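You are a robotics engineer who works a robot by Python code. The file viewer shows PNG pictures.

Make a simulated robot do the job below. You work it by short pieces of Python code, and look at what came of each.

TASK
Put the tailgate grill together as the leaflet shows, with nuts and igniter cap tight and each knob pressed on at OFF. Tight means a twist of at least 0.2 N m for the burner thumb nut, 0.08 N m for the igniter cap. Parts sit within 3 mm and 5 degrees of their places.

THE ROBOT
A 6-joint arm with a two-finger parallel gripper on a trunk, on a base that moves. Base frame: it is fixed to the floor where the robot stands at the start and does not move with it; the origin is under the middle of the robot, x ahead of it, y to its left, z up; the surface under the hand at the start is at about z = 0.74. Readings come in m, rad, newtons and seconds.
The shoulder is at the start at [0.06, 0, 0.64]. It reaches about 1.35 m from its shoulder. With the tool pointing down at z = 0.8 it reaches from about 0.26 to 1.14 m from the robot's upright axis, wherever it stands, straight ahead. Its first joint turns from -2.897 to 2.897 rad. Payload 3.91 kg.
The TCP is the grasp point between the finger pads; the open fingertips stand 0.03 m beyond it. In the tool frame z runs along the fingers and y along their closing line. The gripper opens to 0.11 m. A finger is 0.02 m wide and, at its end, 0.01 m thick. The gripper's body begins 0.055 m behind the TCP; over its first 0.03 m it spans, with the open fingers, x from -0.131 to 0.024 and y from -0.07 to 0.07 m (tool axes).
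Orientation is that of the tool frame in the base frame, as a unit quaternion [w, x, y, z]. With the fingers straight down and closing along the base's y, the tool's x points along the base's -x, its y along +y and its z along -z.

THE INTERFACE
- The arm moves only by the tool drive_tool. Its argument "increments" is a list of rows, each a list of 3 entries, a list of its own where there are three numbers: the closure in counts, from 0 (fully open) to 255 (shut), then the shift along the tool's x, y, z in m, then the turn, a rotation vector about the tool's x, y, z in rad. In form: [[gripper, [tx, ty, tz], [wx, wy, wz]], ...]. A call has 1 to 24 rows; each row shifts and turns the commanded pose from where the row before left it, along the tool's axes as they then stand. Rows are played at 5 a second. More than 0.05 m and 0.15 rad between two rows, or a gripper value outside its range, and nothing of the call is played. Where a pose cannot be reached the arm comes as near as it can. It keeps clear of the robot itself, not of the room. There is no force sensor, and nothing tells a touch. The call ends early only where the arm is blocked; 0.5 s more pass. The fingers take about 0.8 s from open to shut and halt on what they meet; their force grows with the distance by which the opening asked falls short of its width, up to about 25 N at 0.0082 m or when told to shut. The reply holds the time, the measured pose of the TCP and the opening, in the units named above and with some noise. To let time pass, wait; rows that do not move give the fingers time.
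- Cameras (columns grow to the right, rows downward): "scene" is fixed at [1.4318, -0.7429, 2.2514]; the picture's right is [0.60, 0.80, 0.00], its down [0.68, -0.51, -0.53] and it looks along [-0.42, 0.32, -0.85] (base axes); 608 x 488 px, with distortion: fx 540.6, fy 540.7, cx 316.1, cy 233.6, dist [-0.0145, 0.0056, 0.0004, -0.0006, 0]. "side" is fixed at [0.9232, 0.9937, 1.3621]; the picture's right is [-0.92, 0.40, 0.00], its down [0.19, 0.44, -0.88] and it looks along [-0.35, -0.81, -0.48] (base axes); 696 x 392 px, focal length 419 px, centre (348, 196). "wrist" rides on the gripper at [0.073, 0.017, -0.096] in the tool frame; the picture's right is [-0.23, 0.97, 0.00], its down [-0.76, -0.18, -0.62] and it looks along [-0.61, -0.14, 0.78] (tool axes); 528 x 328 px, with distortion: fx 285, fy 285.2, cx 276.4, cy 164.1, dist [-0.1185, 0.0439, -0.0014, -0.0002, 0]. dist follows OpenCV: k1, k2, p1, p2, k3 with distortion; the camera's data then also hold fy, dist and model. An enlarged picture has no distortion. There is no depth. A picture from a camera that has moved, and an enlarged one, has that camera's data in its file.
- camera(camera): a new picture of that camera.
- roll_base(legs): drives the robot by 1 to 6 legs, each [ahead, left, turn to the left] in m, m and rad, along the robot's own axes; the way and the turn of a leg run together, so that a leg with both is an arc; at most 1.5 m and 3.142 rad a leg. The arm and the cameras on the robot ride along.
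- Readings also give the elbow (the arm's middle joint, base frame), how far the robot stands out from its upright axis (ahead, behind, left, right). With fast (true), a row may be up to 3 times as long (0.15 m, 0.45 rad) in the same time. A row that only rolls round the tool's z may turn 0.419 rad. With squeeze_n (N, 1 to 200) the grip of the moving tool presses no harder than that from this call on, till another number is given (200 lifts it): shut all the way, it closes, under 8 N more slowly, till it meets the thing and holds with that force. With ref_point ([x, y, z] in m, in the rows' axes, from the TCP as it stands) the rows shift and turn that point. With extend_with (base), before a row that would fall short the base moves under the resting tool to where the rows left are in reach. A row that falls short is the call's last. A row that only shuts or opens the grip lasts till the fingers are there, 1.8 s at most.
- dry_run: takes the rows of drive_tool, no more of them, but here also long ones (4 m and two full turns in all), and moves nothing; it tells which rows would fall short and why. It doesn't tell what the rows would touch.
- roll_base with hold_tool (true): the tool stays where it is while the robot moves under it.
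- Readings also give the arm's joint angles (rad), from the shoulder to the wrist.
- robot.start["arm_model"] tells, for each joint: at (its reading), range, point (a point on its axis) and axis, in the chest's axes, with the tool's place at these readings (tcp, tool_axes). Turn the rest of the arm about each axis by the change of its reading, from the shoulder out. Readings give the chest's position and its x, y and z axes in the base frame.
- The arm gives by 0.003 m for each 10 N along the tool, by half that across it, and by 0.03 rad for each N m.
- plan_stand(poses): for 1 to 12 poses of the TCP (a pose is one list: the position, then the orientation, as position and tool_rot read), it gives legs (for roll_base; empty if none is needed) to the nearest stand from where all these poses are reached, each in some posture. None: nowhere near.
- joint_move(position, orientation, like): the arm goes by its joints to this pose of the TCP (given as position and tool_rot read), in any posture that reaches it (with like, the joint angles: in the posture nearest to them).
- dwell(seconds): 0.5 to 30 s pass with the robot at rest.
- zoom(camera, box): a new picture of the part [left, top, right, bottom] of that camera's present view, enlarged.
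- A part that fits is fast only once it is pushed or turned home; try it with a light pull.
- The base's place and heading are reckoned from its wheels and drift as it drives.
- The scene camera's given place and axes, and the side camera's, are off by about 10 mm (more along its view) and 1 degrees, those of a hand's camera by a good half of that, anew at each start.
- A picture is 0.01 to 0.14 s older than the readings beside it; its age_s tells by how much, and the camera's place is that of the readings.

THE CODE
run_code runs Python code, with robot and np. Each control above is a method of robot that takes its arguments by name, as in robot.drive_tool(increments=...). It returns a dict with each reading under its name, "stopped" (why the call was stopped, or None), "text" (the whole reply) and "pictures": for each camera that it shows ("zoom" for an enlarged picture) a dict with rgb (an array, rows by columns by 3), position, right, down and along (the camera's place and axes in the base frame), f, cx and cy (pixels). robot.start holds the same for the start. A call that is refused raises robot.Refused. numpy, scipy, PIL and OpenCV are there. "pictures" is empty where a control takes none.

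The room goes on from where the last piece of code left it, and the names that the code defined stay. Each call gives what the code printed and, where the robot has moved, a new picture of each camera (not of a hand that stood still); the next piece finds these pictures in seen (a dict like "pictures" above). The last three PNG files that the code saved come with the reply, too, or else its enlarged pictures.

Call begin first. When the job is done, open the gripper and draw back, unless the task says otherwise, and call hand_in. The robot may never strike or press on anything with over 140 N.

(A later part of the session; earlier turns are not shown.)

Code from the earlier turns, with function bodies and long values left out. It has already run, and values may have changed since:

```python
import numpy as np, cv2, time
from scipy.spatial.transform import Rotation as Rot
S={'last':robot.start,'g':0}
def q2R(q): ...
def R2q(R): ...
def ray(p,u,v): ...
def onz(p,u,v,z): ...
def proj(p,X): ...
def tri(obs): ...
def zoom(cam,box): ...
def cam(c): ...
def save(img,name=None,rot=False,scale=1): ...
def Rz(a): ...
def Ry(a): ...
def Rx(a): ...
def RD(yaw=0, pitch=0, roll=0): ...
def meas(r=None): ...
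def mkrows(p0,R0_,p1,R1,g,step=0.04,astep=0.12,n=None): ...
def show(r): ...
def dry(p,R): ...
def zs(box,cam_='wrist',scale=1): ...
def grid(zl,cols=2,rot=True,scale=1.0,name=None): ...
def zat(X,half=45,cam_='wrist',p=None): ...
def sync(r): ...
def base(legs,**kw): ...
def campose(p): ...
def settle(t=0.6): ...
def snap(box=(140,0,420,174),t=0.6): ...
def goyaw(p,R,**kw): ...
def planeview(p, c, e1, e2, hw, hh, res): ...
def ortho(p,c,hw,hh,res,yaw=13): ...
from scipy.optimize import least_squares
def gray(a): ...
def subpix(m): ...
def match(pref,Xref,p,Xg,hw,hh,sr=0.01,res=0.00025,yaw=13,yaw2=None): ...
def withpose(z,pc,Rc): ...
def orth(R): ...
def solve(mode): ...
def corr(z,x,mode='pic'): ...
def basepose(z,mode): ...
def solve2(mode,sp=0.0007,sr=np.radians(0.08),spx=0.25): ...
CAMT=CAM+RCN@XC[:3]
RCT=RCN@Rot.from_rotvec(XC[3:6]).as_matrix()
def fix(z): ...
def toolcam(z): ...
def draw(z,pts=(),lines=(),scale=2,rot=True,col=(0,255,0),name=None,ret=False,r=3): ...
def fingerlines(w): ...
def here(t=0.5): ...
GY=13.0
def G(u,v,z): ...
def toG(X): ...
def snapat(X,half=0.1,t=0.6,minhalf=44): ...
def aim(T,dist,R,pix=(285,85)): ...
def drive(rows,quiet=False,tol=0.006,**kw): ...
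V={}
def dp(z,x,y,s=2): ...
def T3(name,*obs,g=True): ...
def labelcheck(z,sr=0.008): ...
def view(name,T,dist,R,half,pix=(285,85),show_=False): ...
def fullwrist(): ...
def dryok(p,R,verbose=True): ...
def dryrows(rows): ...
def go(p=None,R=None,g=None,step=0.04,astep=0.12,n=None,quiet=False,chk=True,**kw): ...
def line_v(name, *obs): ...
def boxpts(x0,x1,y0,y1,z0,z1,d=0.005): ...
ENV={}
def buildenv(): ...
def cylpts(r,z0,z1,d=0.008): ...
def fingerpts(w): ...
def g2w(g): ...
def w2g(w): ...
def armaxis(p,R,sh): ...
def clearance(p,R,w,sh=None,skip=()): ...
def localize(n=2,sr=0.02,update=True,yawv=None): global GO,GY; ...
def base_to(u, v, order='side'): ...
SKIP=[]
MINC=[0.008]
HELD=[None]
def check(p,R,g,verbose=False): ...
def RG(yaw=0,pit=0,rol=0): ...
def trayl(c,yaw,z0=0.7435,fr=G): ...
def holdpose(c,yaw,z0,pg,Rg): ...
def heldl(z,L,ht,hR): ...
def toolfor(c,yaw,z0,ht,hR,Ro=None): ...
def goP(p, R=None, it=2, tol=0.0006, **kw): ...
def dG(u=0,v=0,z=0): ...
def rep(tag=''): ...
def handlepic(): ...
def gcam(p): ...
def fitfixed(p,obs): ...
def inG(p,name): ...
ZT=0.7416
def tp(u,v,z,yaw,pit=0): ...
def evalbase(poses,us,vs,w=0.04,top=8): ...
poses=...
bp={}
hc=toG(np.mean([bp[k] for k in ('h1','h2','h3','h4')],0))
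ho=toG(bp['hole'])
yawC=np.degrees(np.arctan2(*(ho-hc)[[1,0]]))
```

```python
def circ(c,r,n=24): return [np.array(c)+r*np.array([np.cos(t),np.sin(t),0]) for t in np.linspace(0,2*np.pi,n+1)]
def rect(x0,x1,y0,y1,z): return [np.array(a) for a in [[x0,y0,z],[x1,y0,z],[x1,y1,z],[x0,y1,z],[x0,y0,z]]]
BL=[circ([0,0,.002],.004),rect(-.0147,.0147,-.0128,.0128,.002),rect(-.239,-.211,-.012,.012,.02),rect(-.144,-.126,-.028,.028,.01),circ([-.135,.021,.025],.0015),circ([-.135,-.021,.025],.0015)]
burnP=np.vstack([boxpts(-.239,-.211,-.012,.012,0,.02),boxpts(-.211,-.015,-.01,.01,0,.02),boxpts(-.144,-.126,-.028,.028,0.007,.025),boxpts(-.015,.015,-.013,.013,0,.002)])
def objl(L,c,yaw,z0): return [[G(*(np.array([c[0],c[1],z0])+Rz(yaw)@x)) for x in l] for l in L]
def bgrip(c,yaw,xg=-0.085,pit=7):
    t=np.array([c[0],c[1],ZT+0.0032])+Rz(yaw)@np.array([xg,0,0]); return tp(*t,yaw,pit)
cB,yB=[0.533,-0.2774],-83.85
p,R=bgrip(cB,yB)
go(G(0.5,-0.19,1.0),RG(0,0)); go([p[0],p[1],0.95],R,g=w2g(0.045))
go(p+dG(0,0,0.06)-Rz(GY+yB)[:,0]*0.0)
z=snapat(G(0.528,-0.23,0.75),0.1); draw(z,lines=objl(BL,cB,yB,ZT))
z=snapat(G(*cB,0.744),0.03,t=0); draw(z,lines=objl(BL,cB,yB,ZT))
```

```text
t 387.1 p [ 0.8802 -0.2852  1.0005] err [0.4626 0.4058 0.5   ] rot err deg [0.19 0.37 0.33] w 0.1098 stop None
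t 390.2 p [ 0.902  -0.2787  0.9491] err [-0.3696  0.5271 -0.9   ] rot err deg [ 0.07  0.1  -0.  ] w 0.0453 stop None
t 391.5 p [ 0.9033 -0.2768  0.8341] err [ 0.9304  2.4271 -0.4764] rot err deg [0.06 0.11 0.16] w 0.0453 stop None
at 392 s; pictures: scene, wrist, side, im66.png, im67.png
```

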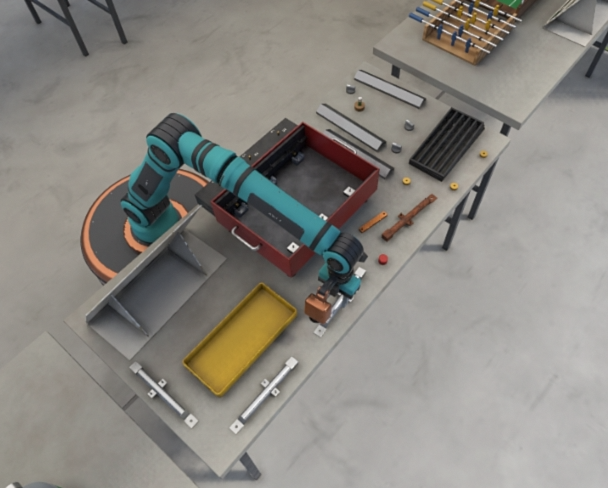

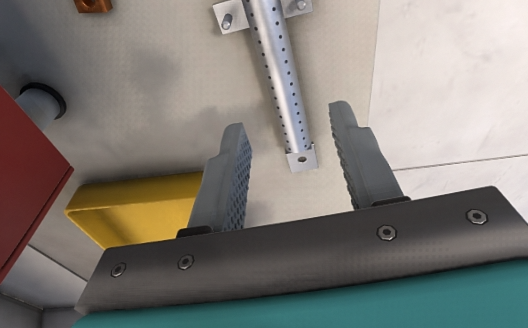

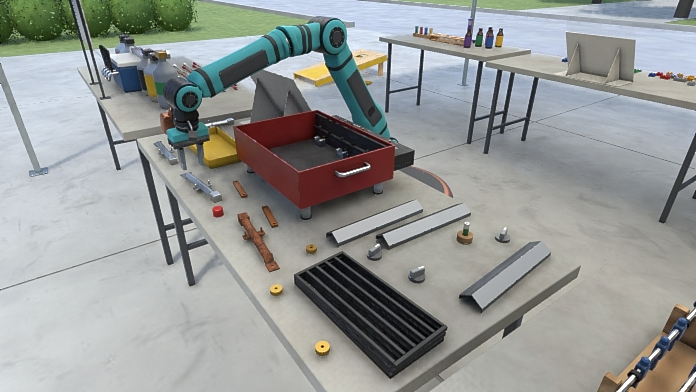

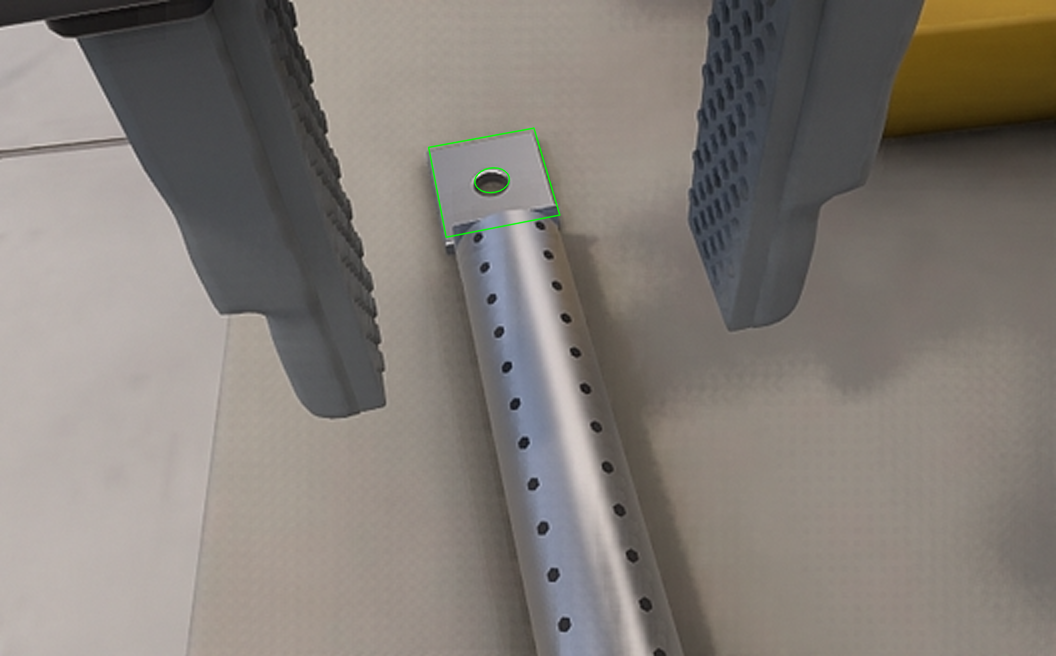

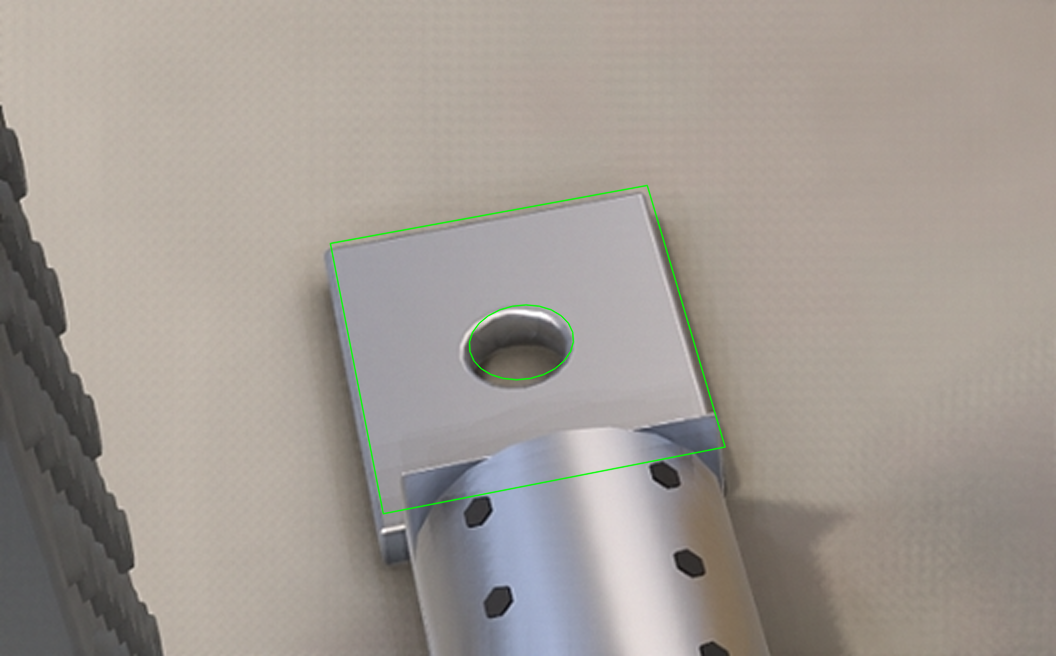

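```python
SKIP[:]=[('fingers','table'),('held','table')]
p,R=bgrip([0.5333,-0.277],yB)
go(p+dG(0,0,0.02),step=0.02,quiet=True)
goP(p,step=0.007)
go(g=255,squeeze_n=200); pg,Rg=rep('gripped')
ht,hR=holdpose([0.5333,-0.277],yB,ZT,pg,Rg); HELD[0]=ht+burnP@hR.T; print(ht,hR)
def heldpt(x): 
    p,R=meas(); return p+R@(ht+hR@np.array(x))
z=snapat(heldpt([0,0,.003]),0.03,t=0); draw(z,lines=heldl(z,BL,ht,hR))
go(S['p']+dG(0,0,0.012),step=0.004); go(S['p']+dG(0,0,0.04),step=0.015)
z=snapat(heldpt([0,0,.003]),0.03,t=1); draw(z,lines=heldl(z,BL,ht,hR))
z=fullwrist(); draw(z,lines=heldl(z,BL,ht,hR))
```

```text
at G [ 0.5244 -0.1895  0.7732] err mm [ 0.6 -0.6 -1.3] rot [0.06 0.18 0.02]
t 397.0 p [ 0.9037 -0.2788  0.7732] err [-0.0657  0.8718 -0.6529] rot err deg [0.13 0.2  0.15] w 0.0213 stop None
gripped G [ 0.5245 -0.1896  0.7735] lag mm [-0.3  0.4 -0.4] rot [0.12 0.24 0.05] w 0.0213
[-0.0834 -0.0005  0.0421] [[-0.9929 -0.0013 -0.1193]
 [-0.0008  1.     -0.004 ]
 [ 0.1193 -0.0039 -0.9929]]
t 398.7 p [ 0.9039 -0.2788  0.7848] err [ 0.1343  0.8718 -1.0529] rot err deg [-0.09  0.08  0.15] w 0.0213 stop None
t 399.7 p [ 0.9011 -0.2791  0.8255] err [-2.6657  0.5718 -0.3529] rot err deg [-0.09  0.08  0.15] w 0.0213 stop None
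at 401 s; pictures: scene, wrist, side, im68.png, im69.png, im70.png
```

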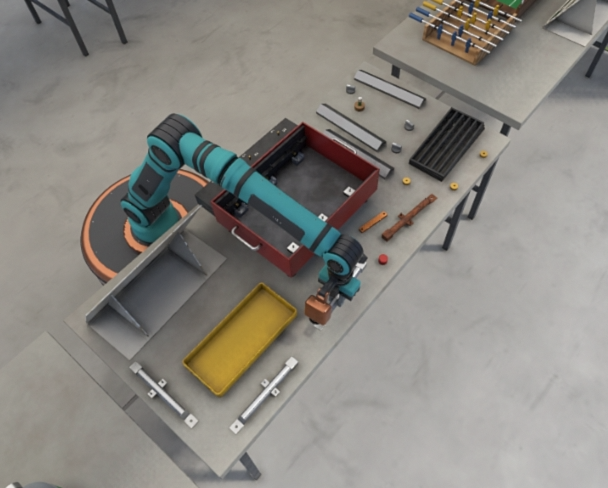

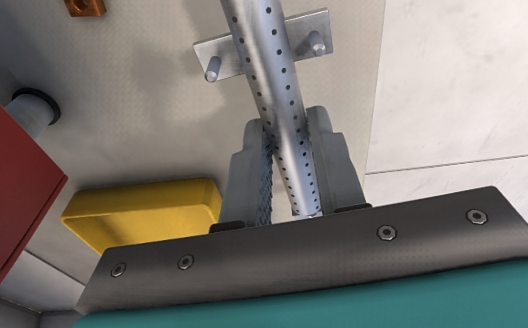

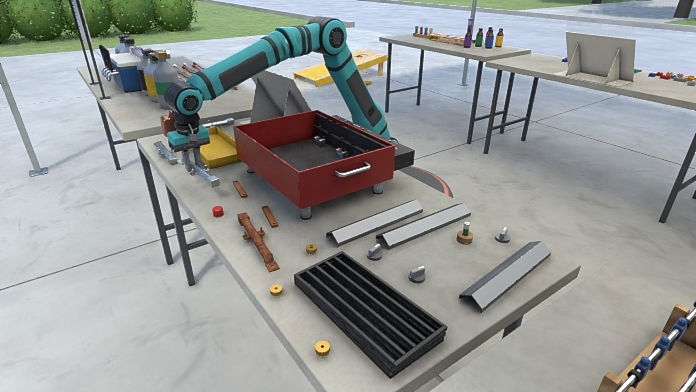

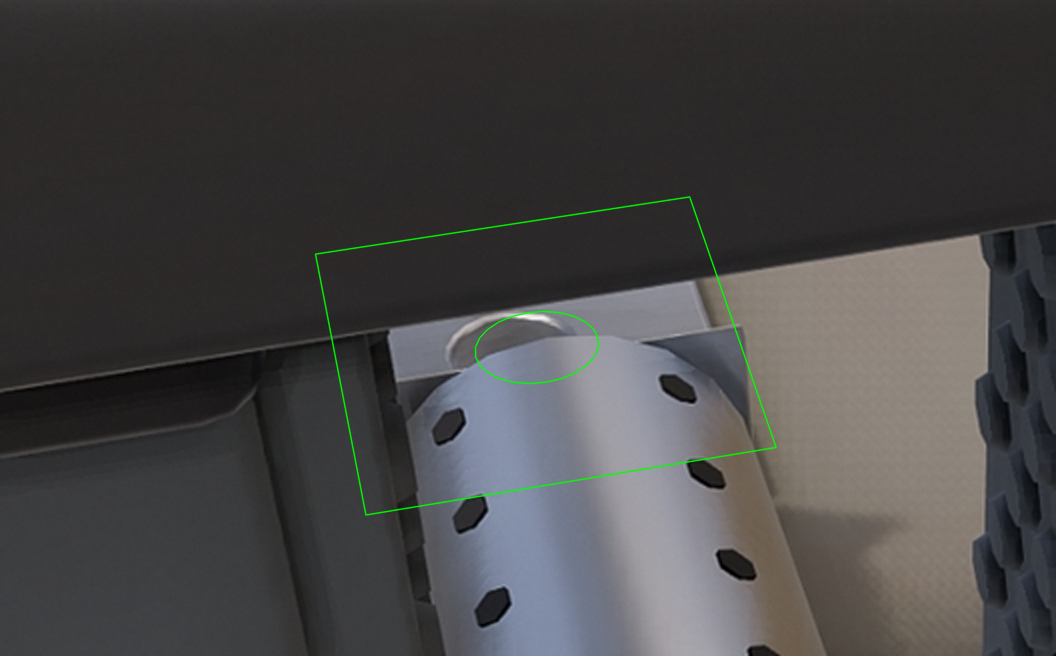

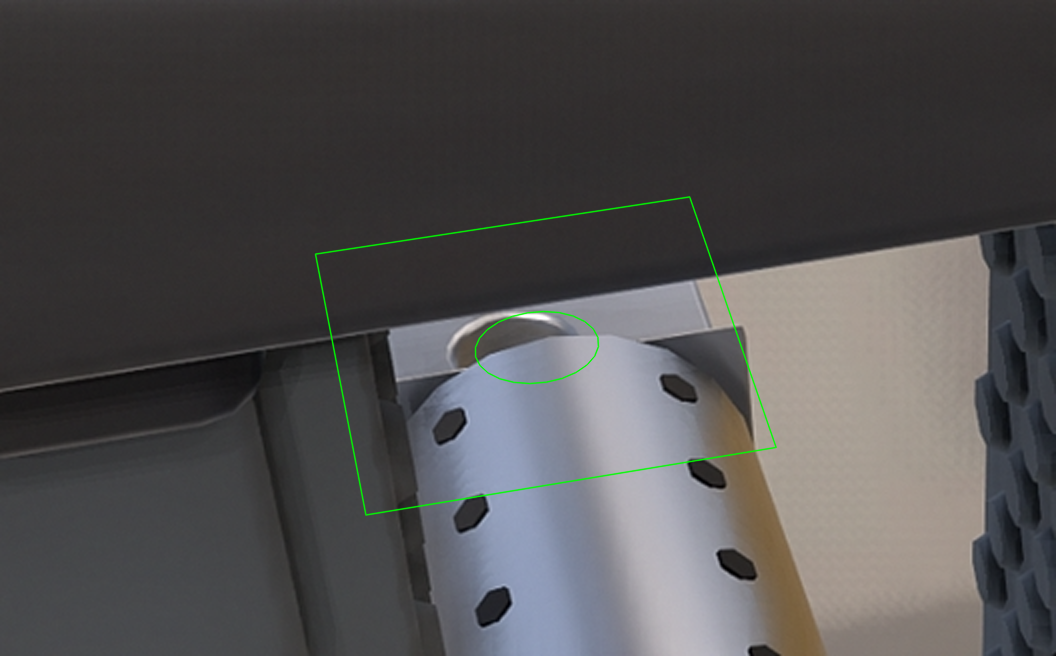

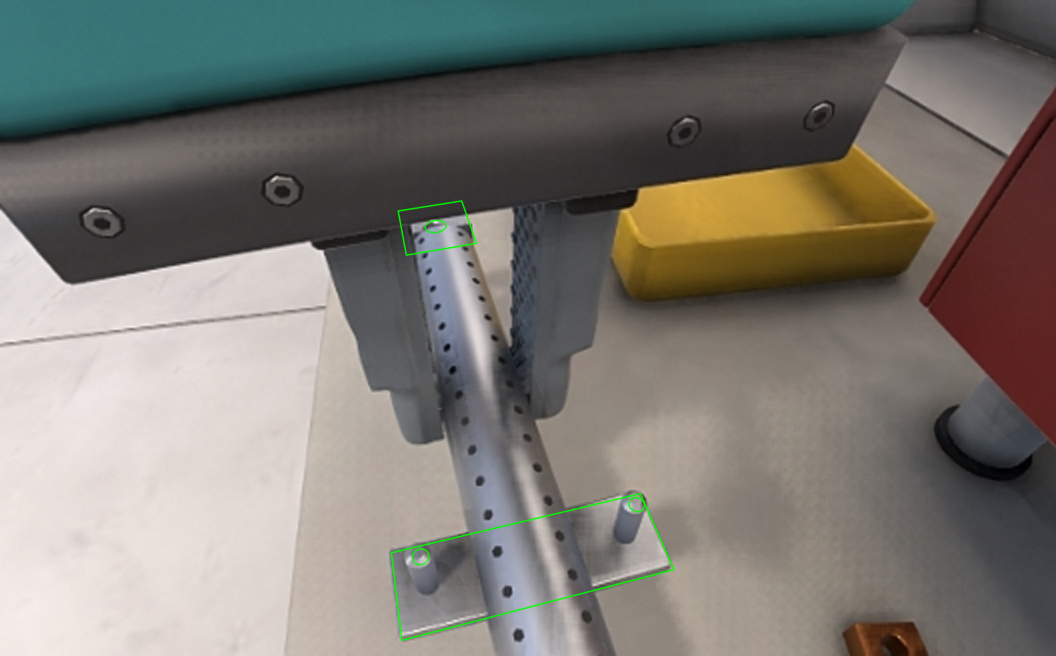

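```python
def refit(obs,dz=False):
    # obs: (picture, model point, x, y) in displayed coordinates; planar update of the in-hand pose
    global ht,hR
    def f(x):
        t=ht+hR@np.array([x[0],x[1],x[3]]); R=hR@Rz(np.degrees(x[2])); r=[]
        for z,X,a,b in obs:
            _,u,v=dp(z,a,b); P=t+R@np.array(X); tc_=toolcam(z); d=(P-CAMT)@RCT[:,2]
            r.append((proj(tc_,P)-[u,v])/z['f']*d*1000)
        return np.concatenate(r+[[x[3]*1000*(0.2 if dz else 100),x[2]*1.0]])
    s=least_squares(f,np.zeros(4),x_scale=0.001); x=s.x
    print('refit mm',(x[[0,1,3]]*1000).round(2),'deg',round(np.degrees(x[2]),2),'res mm',s.fun[:-2].round(2))
    ht=ht+hR@np.array([x[0],x[1],x[3]]); hR=hR@Rz(np.degrees(x[2]))
zh=snapat(heldpt([0,0,.003]),0.03,t=0)
zw=fullwrist()
refit([(zh,[0,0,.003],513,349),(zw,[-.135,.021,.025],419,555),(zw,[-.135,-.021,.025],634,500),(zw,[-.144,.028,.01],401,637),(zw,[-.144,-.028,.01],670,568)])
HELD[0]=ht+burnP@hR.T
SKIP[:]=[]
go([S['p'][0],S['p'][1],0.99],step=0.03)
p,R=toolfor([0.312,0.14-0.035],0,0.8105+0.15,ht,hR); go(p,R,step=0.03,astep=0.1)
p,R=toolfor([0.314,0.14-0.035],0,0.8105+0.06,ht,hR); go(p,R,step=0.02)
def seatl(v): return [[G(*x) for x in circ([0.312,v,0.827],0.0019)],[G(*x) for x in rect(.2975,.3262,v-.0134,v+.0134,.8105)],[G(.075,v+.0168,.8225),G(.0963,v+.0168,.8225)],[G(.075,v-.0168,.8225),G(.0963,v-.0168,.8225)]]
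settle(); z=fullwrist(); draw(z,lines=heldl(z,BL,ht,hR)+seatl(0.14)+seatl(0))
```

```text
refit mm [ 0.4   1.43 -0.  ] deg 0.5 res mm [ 0.07  0.99  0.08 -0.09  0.03 -0.35  0.11 -0.4  -0.28  0.31]
t 402.3 p [ 0.9033 -0.2781  0.9898] err [-0.4657  1.5718 -0.2   ] rot err deg [-0.09  0.08  0.15] w 0.0213 stop None
t 405.8 p [ 0.5397 -0.0654  0.9926] err [-0.9734  0.3981  0.2261] rot err deg [ 0.11 -0.04  0.1 ] w 0.0213 stop None
  clr (0.017, 'held', 'ledges', 1.0)
t 407.3 p [ 0.5416 -0.0663  0.9038] err [-1.0146 -0.9832  1.4261] rot err deg [0.19 0.2  0.22] w 0.0213 stop None
at 408 s; pictures: scene, wrist, side, im71.png
```

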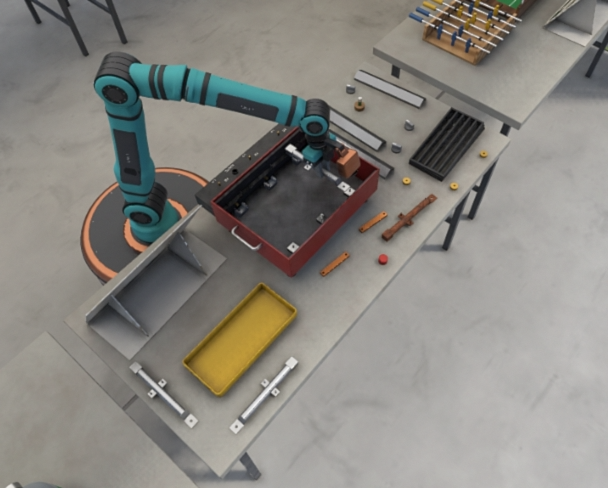

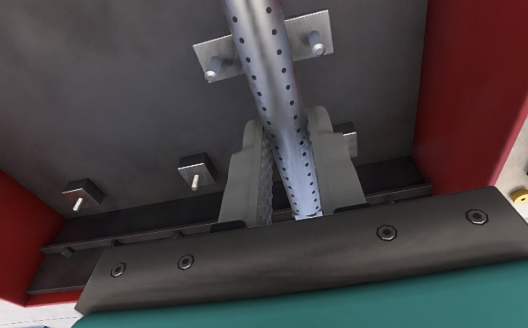

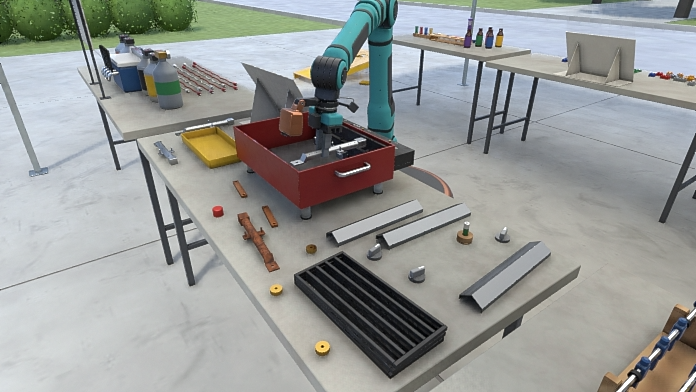

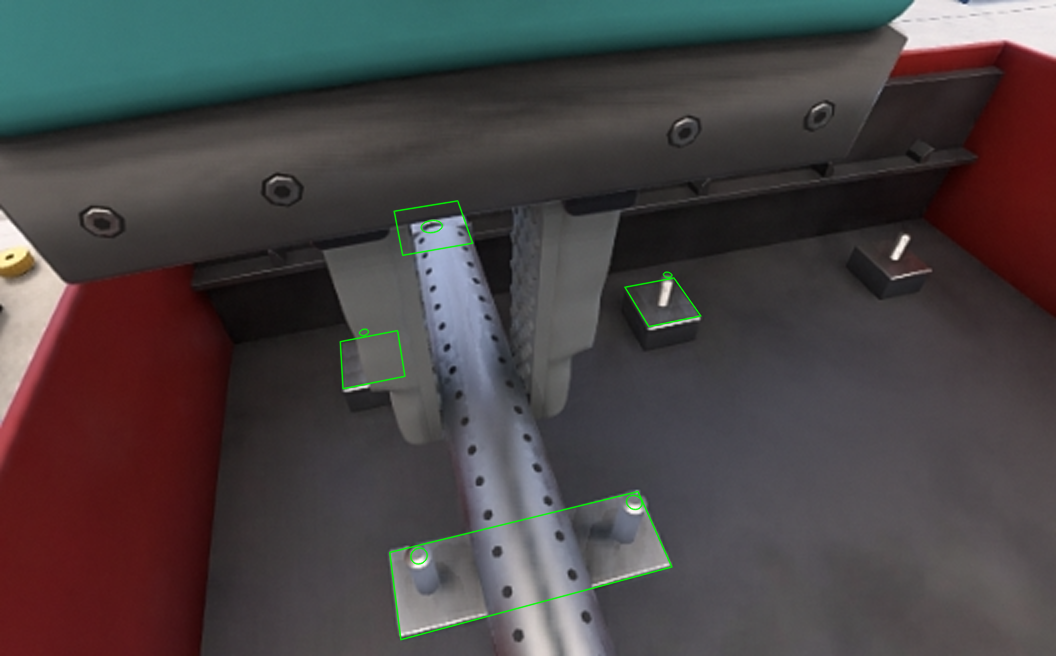

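```python
SKIP[:]=[('held','studs')]; MINC[0]=0.003
p,R=toolfor([0.3125,0.14],0,0.8105+0.06,ht,hR); go(p,R,step=0.02)
p,R=toolfor([0.3123,0.1397],0,0.8105+0.0215,ht,hR); goP(p,R,step=0.012)
z=snapat(G(0.312,0,0.818),0.035,t=0); draw(z,lines=seatl(0))
def fixedview(name,X,half,lines=(),scale=2,ret=False):
    c=inG(V['sc0'] if name=='scene' else V['sd0'],name); u,v=proj(c,X); H,W=c['rgb'].shape[:2]
    hw=max(half,W/12+0.5); hh=hw*H/W
    z=inG(zoom(name,[round(u-hw),round(v-hh),round(u+hw),round(v+hh)]),name)
    a=draw(z,lines=[[toG(x) for x in l] for l in lines],rot=False,scale=scale,ret=True)
    if ret: return a
    save(a); return z
_=fixedview('scene',[0.2,0.14,0.83],55,lines=heldl(z,BL[:3],ht,hR)+seatl(0.14))
```

```text
clr (0.016, 'held', 'ledges', 1.0)
t 408.9 p [ 0.5319 -0.0303  0.9026] err [-0.8375  1.406   0.2261] rot err deg [ 0.33 -0.01  0.23] w 0.0213 stop None
  clr (0.0053, 'held', 'ledges', 1.0)
at G [0.2236 0.1399 0.8635] err mm [-0.5  0.2 -0.3] rot [0.25 0.06 0.11]
at 413 s; pictures: scene, wrist, side, im72.png, im73.png
```

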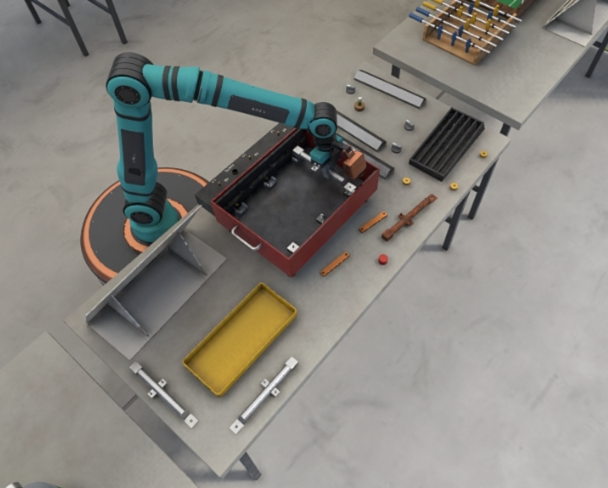

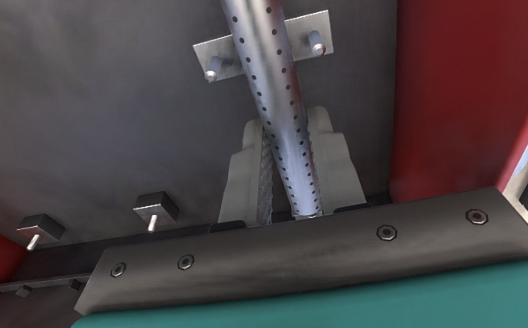

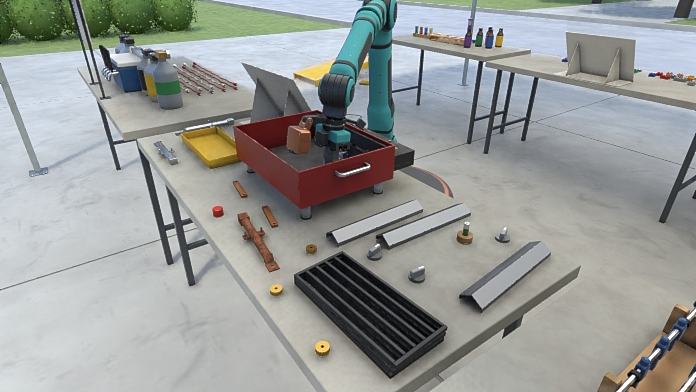

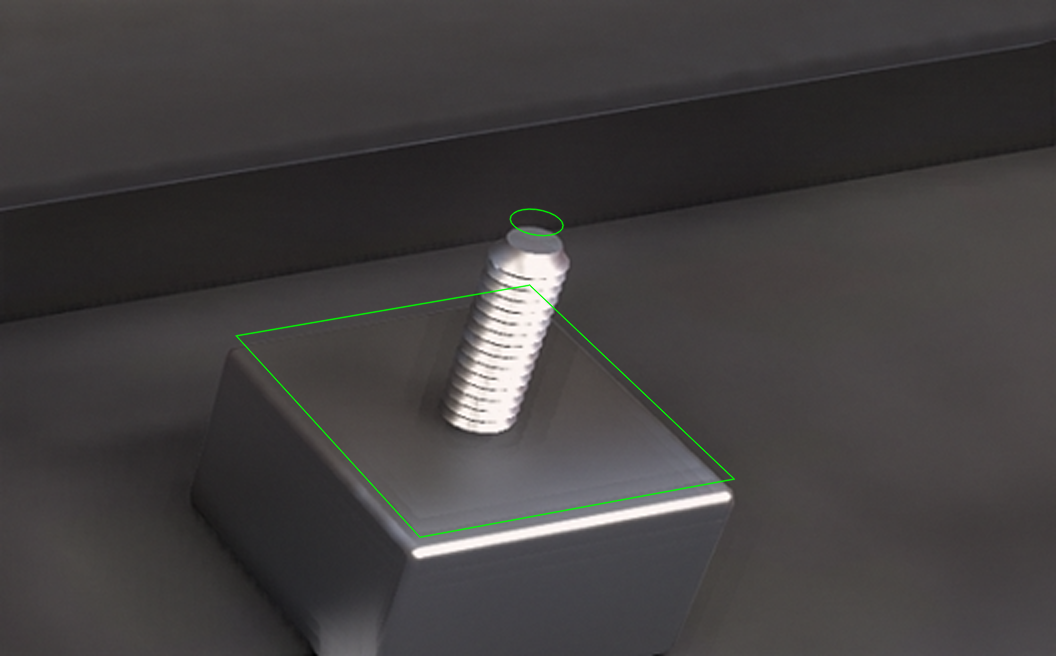

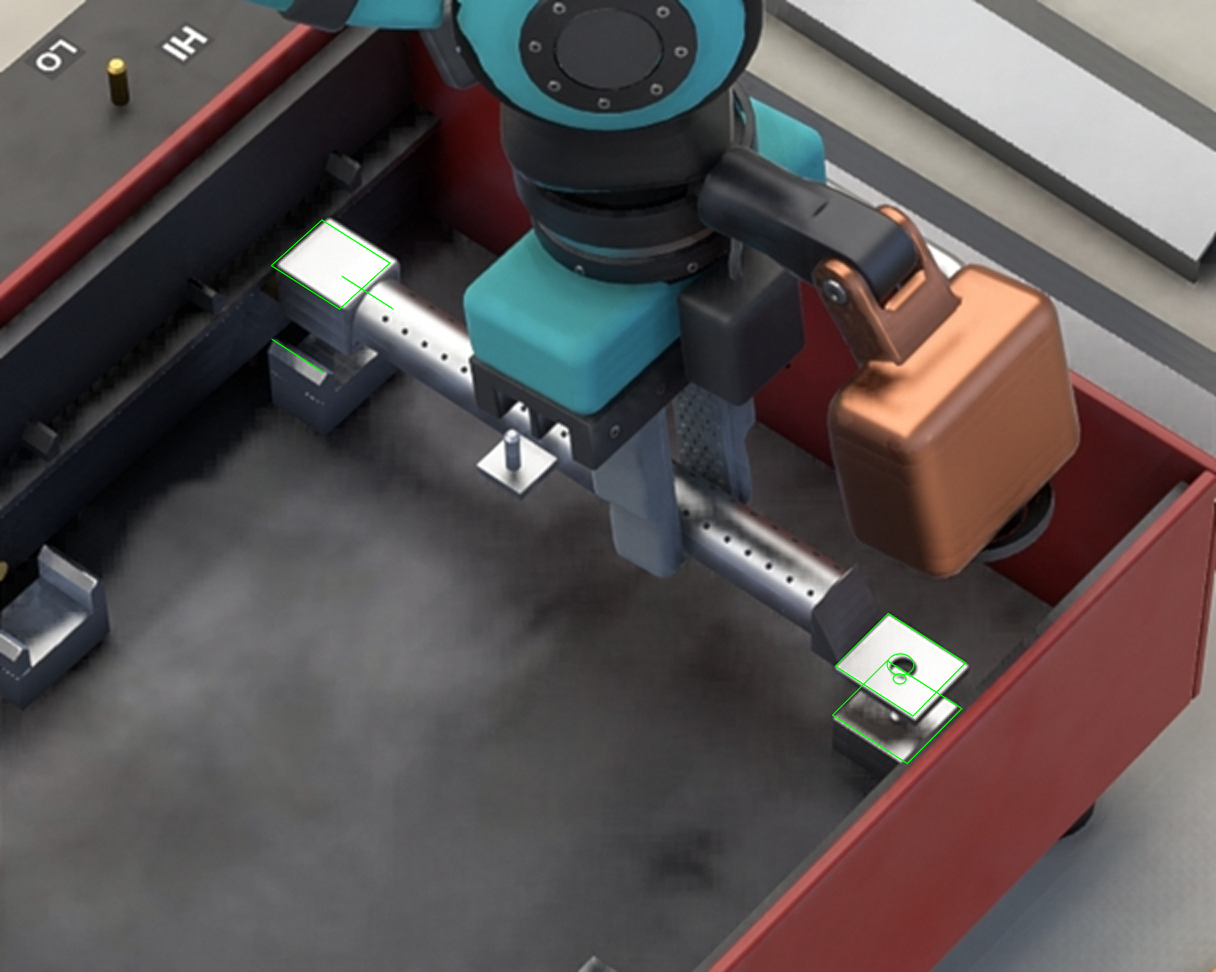

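```python
def descend(total,stepz=0.004,lim=0.0022,extra=None):
    n=int(np.ceil(total/stepz-1e-9)); l0=None
    p,R=here(); l0=(p-S['p'])[2]
    for i in range(n):
        go(S['p']+dG(0,0,-total/n),step=0.002,quiet=True,chk=False); p,R=here()
        lag=(p-S['p'])@Rz(GY); o=toG(p+R@ht)
        print('  obj',o,'lag',(lag*1000).round(1),'rot',(np.degrees(Rot.from_matrix(R@S['R'].T).as_rotvec())@Rz(GY)).round(2))
        if lag[2]-l0>lim: print('  contact'); return False
    return True
descend(0.022,0.0037)
z=snapat(heldpt([0,0,.003]),0.03,t=0); draw(z,lines=heldl(z,BL,ht,hR))
_=fixedview('scene',[0.2,0.14,0.83],55)
```

```text
obj [0.3125 0.1396 0.8281] lag [ 0.3 -0.8  0.2] rot [ 0.22 -0.03  0.15]
  obj [0.3117 0.1406 0.8243] lag [-0.5  0.3  0.2] rot [ 0.23 -0.01  0.15]
  obj [0.3119 0.1398 0.8217] lag [-0.3 -0.5  1.2] rot [ 0.2  -0.05  0.18]
  obj [0.3124 0.1403 0.8184] lag [ 0.3 -0.1  1.7] rot [0.08 0.05 0.2 ]
  obj [0.3128 0.1406 0.8138] lag [0.7 0.2 0.8] rot [0.18 0.06 0.21]
  obj [0.312  0.1399 0.8122] lag [-0.1 -0.4  2.9] rot [0.08 0.07 0.19]
  contact
at 421 s; pictures: scene, wrist, side, im74.png, im75.png
```

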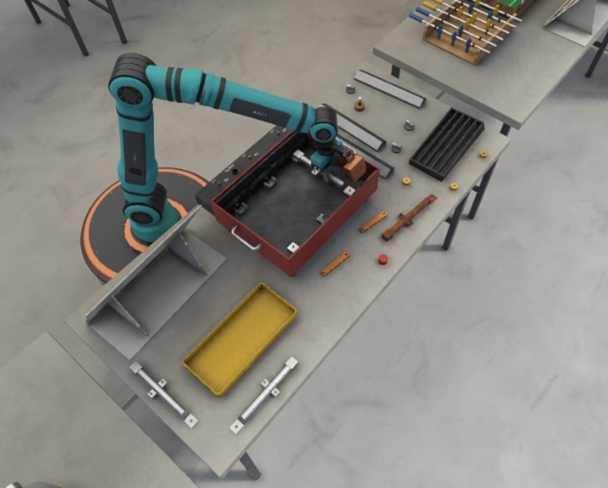

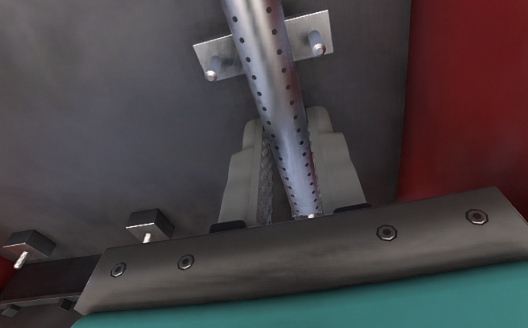

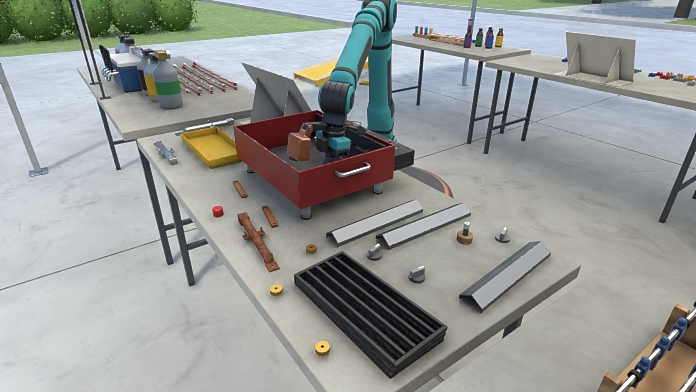

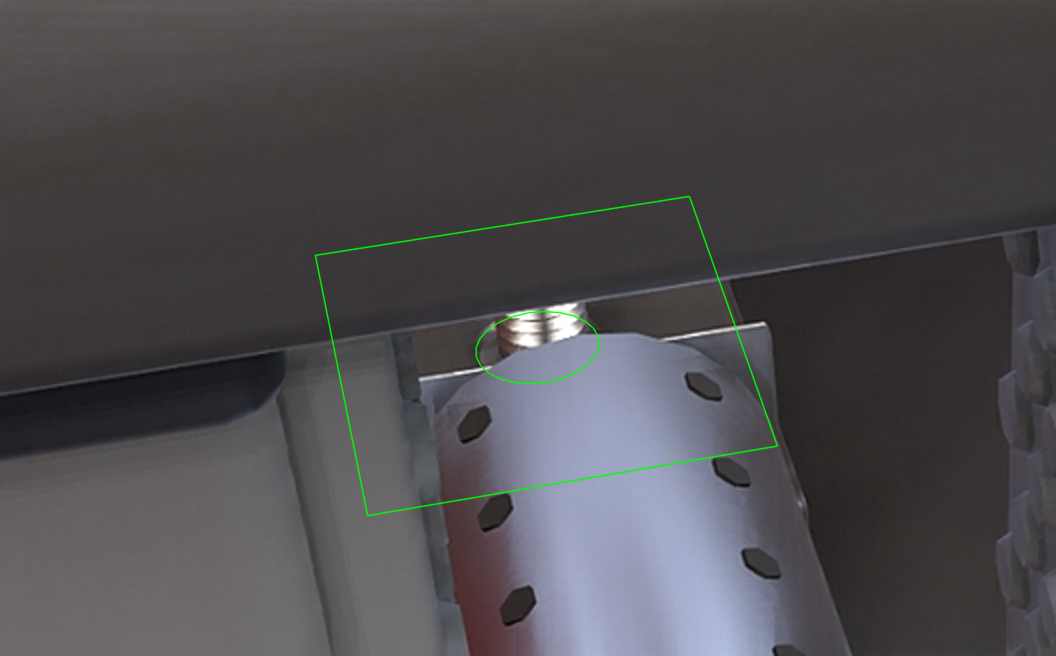

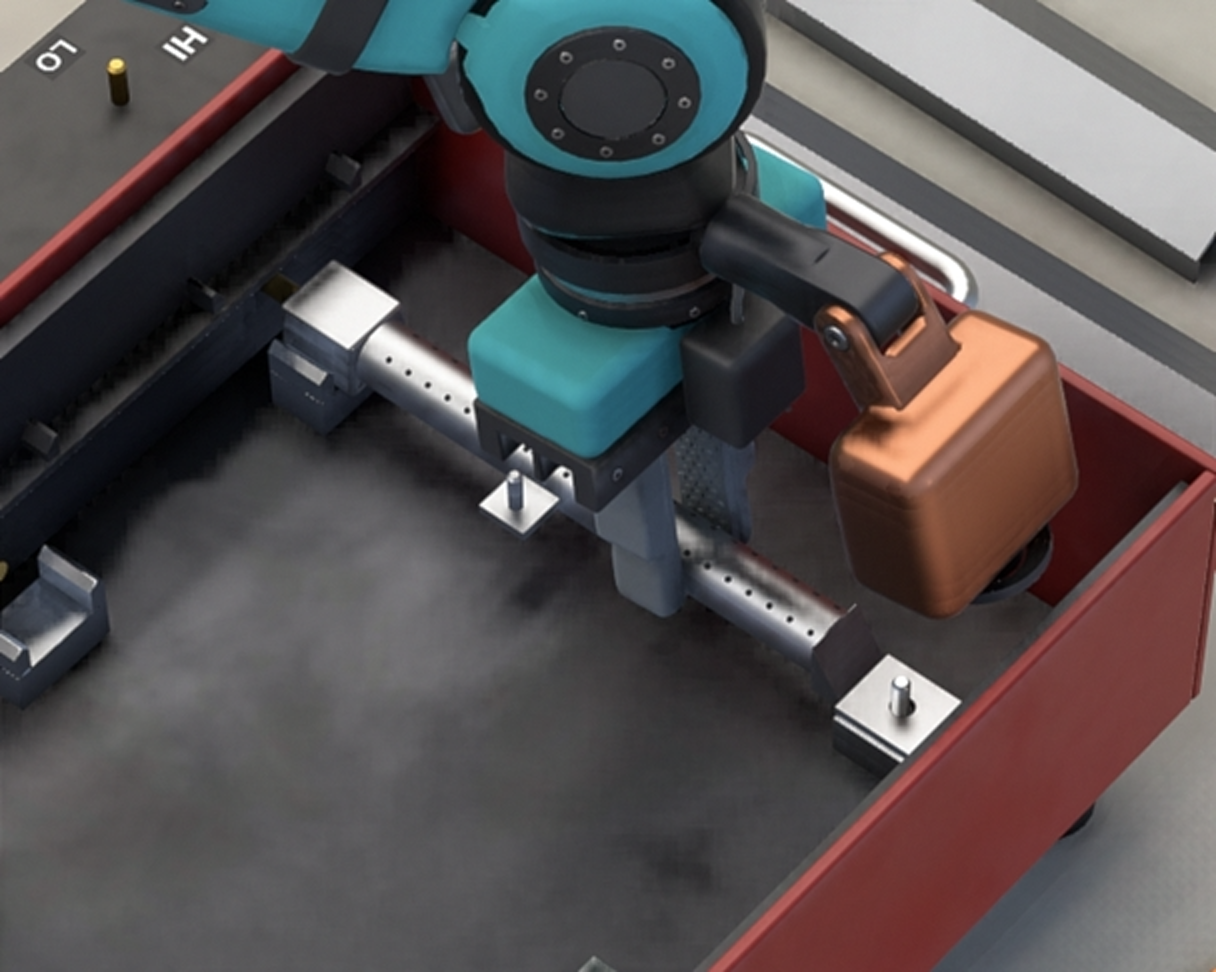

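```python
descend(0.0015,0.0015)
go(S['p']+dG(0,0,0.002),quiet=True,chk=False)
go(g=w2g(0.042),chk=False); settle(0.5); HELD[0]=None
go(S['p']+dG(0,0,0.04),step=0.012,quiet=True)
go(S['p']+dG(-0.02,0,0.11),quiet=True)
def addburner(v):
    ENV['burner%d'%round(v*100)]=np.array([0.312,v,0.8105])+burnP; buildenv()
addburner(0.14)
z=snapat(G(0.2,0.14,0.82),0.2); draw(z,lines=objl(BL,[0.312,0.14],0,0.809))
MINC[0]=0.006; SKIP[:]=[]
cB,yB=[0.5388,-0.634],-90
p,R=bgrip(cB,yB)
go(G(0.45,-0.3,1.03),RG(-50,0)); go([p[0],p[1],0.98],R,g=w2g(0.045))
go(p+dG(0,0,0.075))
V['h']=snapat(G(0.5388,-0.57,0.75),0.13); draw(V['h'],lines=objl(BL,cB,yB,ZT-0.0015))
```

```text
obj [0.312  0.1399 0.8122] lag [-0.1 -0.5  4.4] rot [0.11 0.09 0.19]
t 422.9 p [ 0.5341 -0.0305  0.8427] err [1.6866 1.3017 0.8783] rot err deg [0.09 0.07 0.21] w 0.0421 stop None
  clr (0.0117, 'body', 'walls', 0.25)
t 430.2 p [ 0.8586 -0.4017  1.0297] err [ 0.9269  2.7046 -0.3   ] rot err deg [0.11 0.33 0.33] w 0.0421 stop None
t 432.2 p [ 1.0035 -0.6202  0.9794] err [ 0.6042  0.9751 -0.6   ] rot err deg [0.13 0.06 0.15] w 0.0454 stop None
t 433.8 p [ 1.0032 -0.621   0.8468] err [ 0.3042  0.1751 -2.7764] rot err deg [0.13 0.06 0.15] w 0.0454 stop None
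at 434 s; pictures: scene, wrist, side, im76.png, im77.png
```

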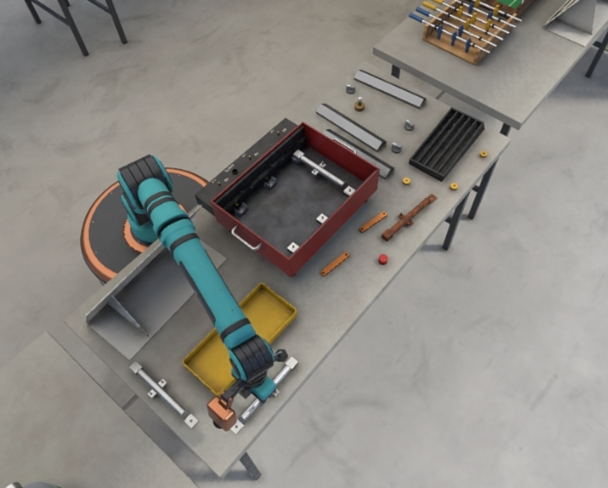

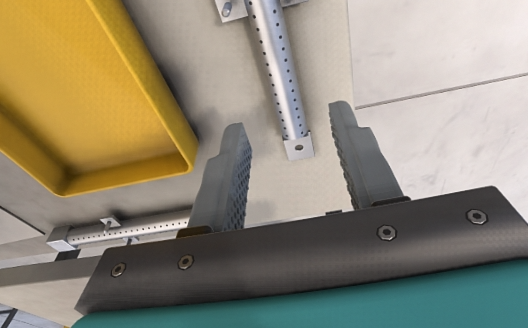

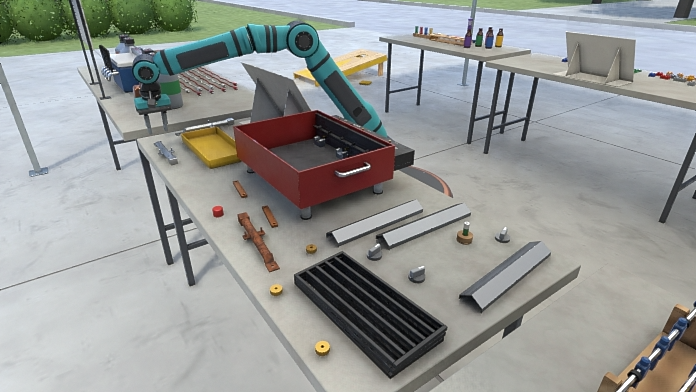

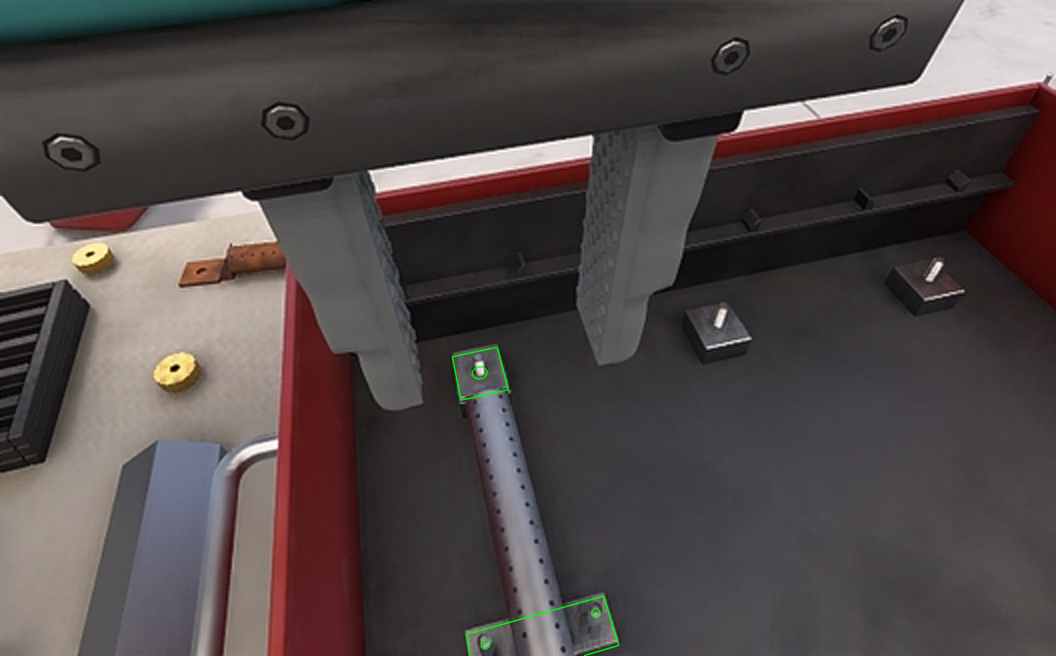

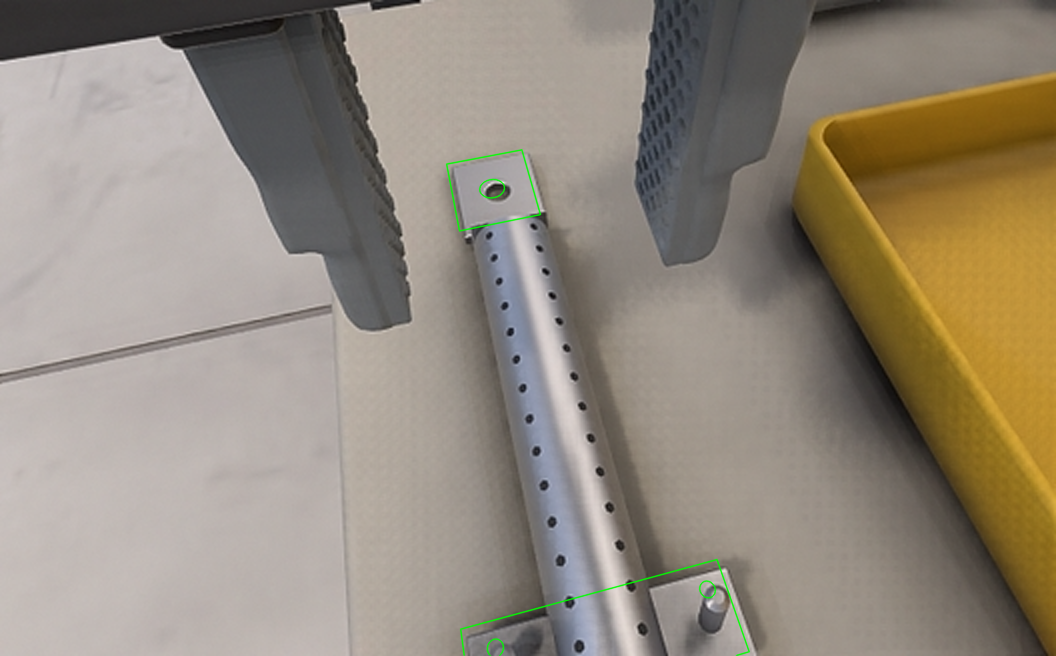

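```python
def fitobj(obs,c,yaw,z0,dz=False):
    def f(x):
        r=[]
        for z,X,a,b in obs:
            _,u,v=dp(z,a,b); P=G(*(np.array([c[0]+x[0],c[1]+x[1],z0+x[3]])+Rz(yaw+np.degrees(x[2]))@np.array(X))); d=(P-z['position'])@z['along']
            r.append((proj(z,P)-[u,v])/z['f']*d*1000)
        return np.concatenate(r+[[x[3]*1000*(0.3 if dz else 100),x[2]*1.0]])
    s=least_squares(f,np.zeros(4),x_scale=0.001); x=s.x
    print('fit mm',(x[[0,1,3]]*1000).round(2),'deg',round(np.degrees(x[2]),2),'res mm',s.fun[:-2].round(2))
    return [c[0]+x[0],c[1]+x[1]],yaw+np.degrees(x[2]),z0+x[3]
z=V['h']
cB,yB,zB=fitobj([(z,[0,0,.003],497,190),(z,[-.135,-.021,.0255],715,598),(z,[-.126,-.028,.01],725,568),(z,[-.126,.028,.01],468,636)],cB,yB,ZT-0.0015,dz=True)
def pickburner(cB,yB,zB):
    global ht,hR
    SKIP[:]=[('fingers','table'),('held','table')]
    p,R=bgrip(cB,yB); p=p+[0,0,zB-(ZT-0.0015)-0.0005]
    go(p+dG(0,0,0.02),R,step=0.02,quiet=True)
    goP(p,step=0.007)
    go(g=255,squeeze_n=200); pg,Rg=rep('gripped')
    ht,hR=holdpose(cB,yB,zB+0.0015,pg,Rg); HELD[0]=ht+burnP@hR.T; print(ht)
    go(S['p']+dG(0,0,0.012),step=0.004,quiet=True); go(S['p']+dG(0,0,0.04),step=0.015)
    V['zh']=snapat(heldpt([0,0,.003]),0.03,t=0.6); draw(V['zh'],lines=heldl(V['zh'],BL,ht,hR))
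    V['zp']=snapat(heldpt([-.135,0,.015]),0.04,t=0); draw(V['zp'],lines=heldl(V['zp'],BL,ht,hR))
ht1,hR1=ht.copy(),hR.copy()
pickburner(cB,yB,zB)
```

```text
fit mm [-1.59  1.81 -0.4 ] deg -0.2 res mm [-0.09  0.   -0.19  0.09  0.1   0.1   0.18 -0.17]
at G [ 0.537  -0.5435  0.7742] err mm [-0.6  0.   0.5] rot [0.19 0.03 0.24]
t 440.3 p [ 1.0012 -0.6201  0.7748] err [ 0.979   0.7571 -0.3499] rot err deg [0.04 0.13 0.35] w 0.0211 stop None
gripped G [ 0.5373 -0.5436  0.7748] lag mm [ 1.   0.8 -0.3] rot [0.06 0.05 0.25] w 0.0211
[-0.0839 -0.0001  0.0441]
t 443.0 p [ 1.0011 -0.6185  0.8263] err [ 0.879   2.3571 -0.8499] rot err deg [-0.03  0.04  0.35] w 0.0211 stop None
at 444 s; pictures: scene, wrist, side, im78.png, im79.png
```

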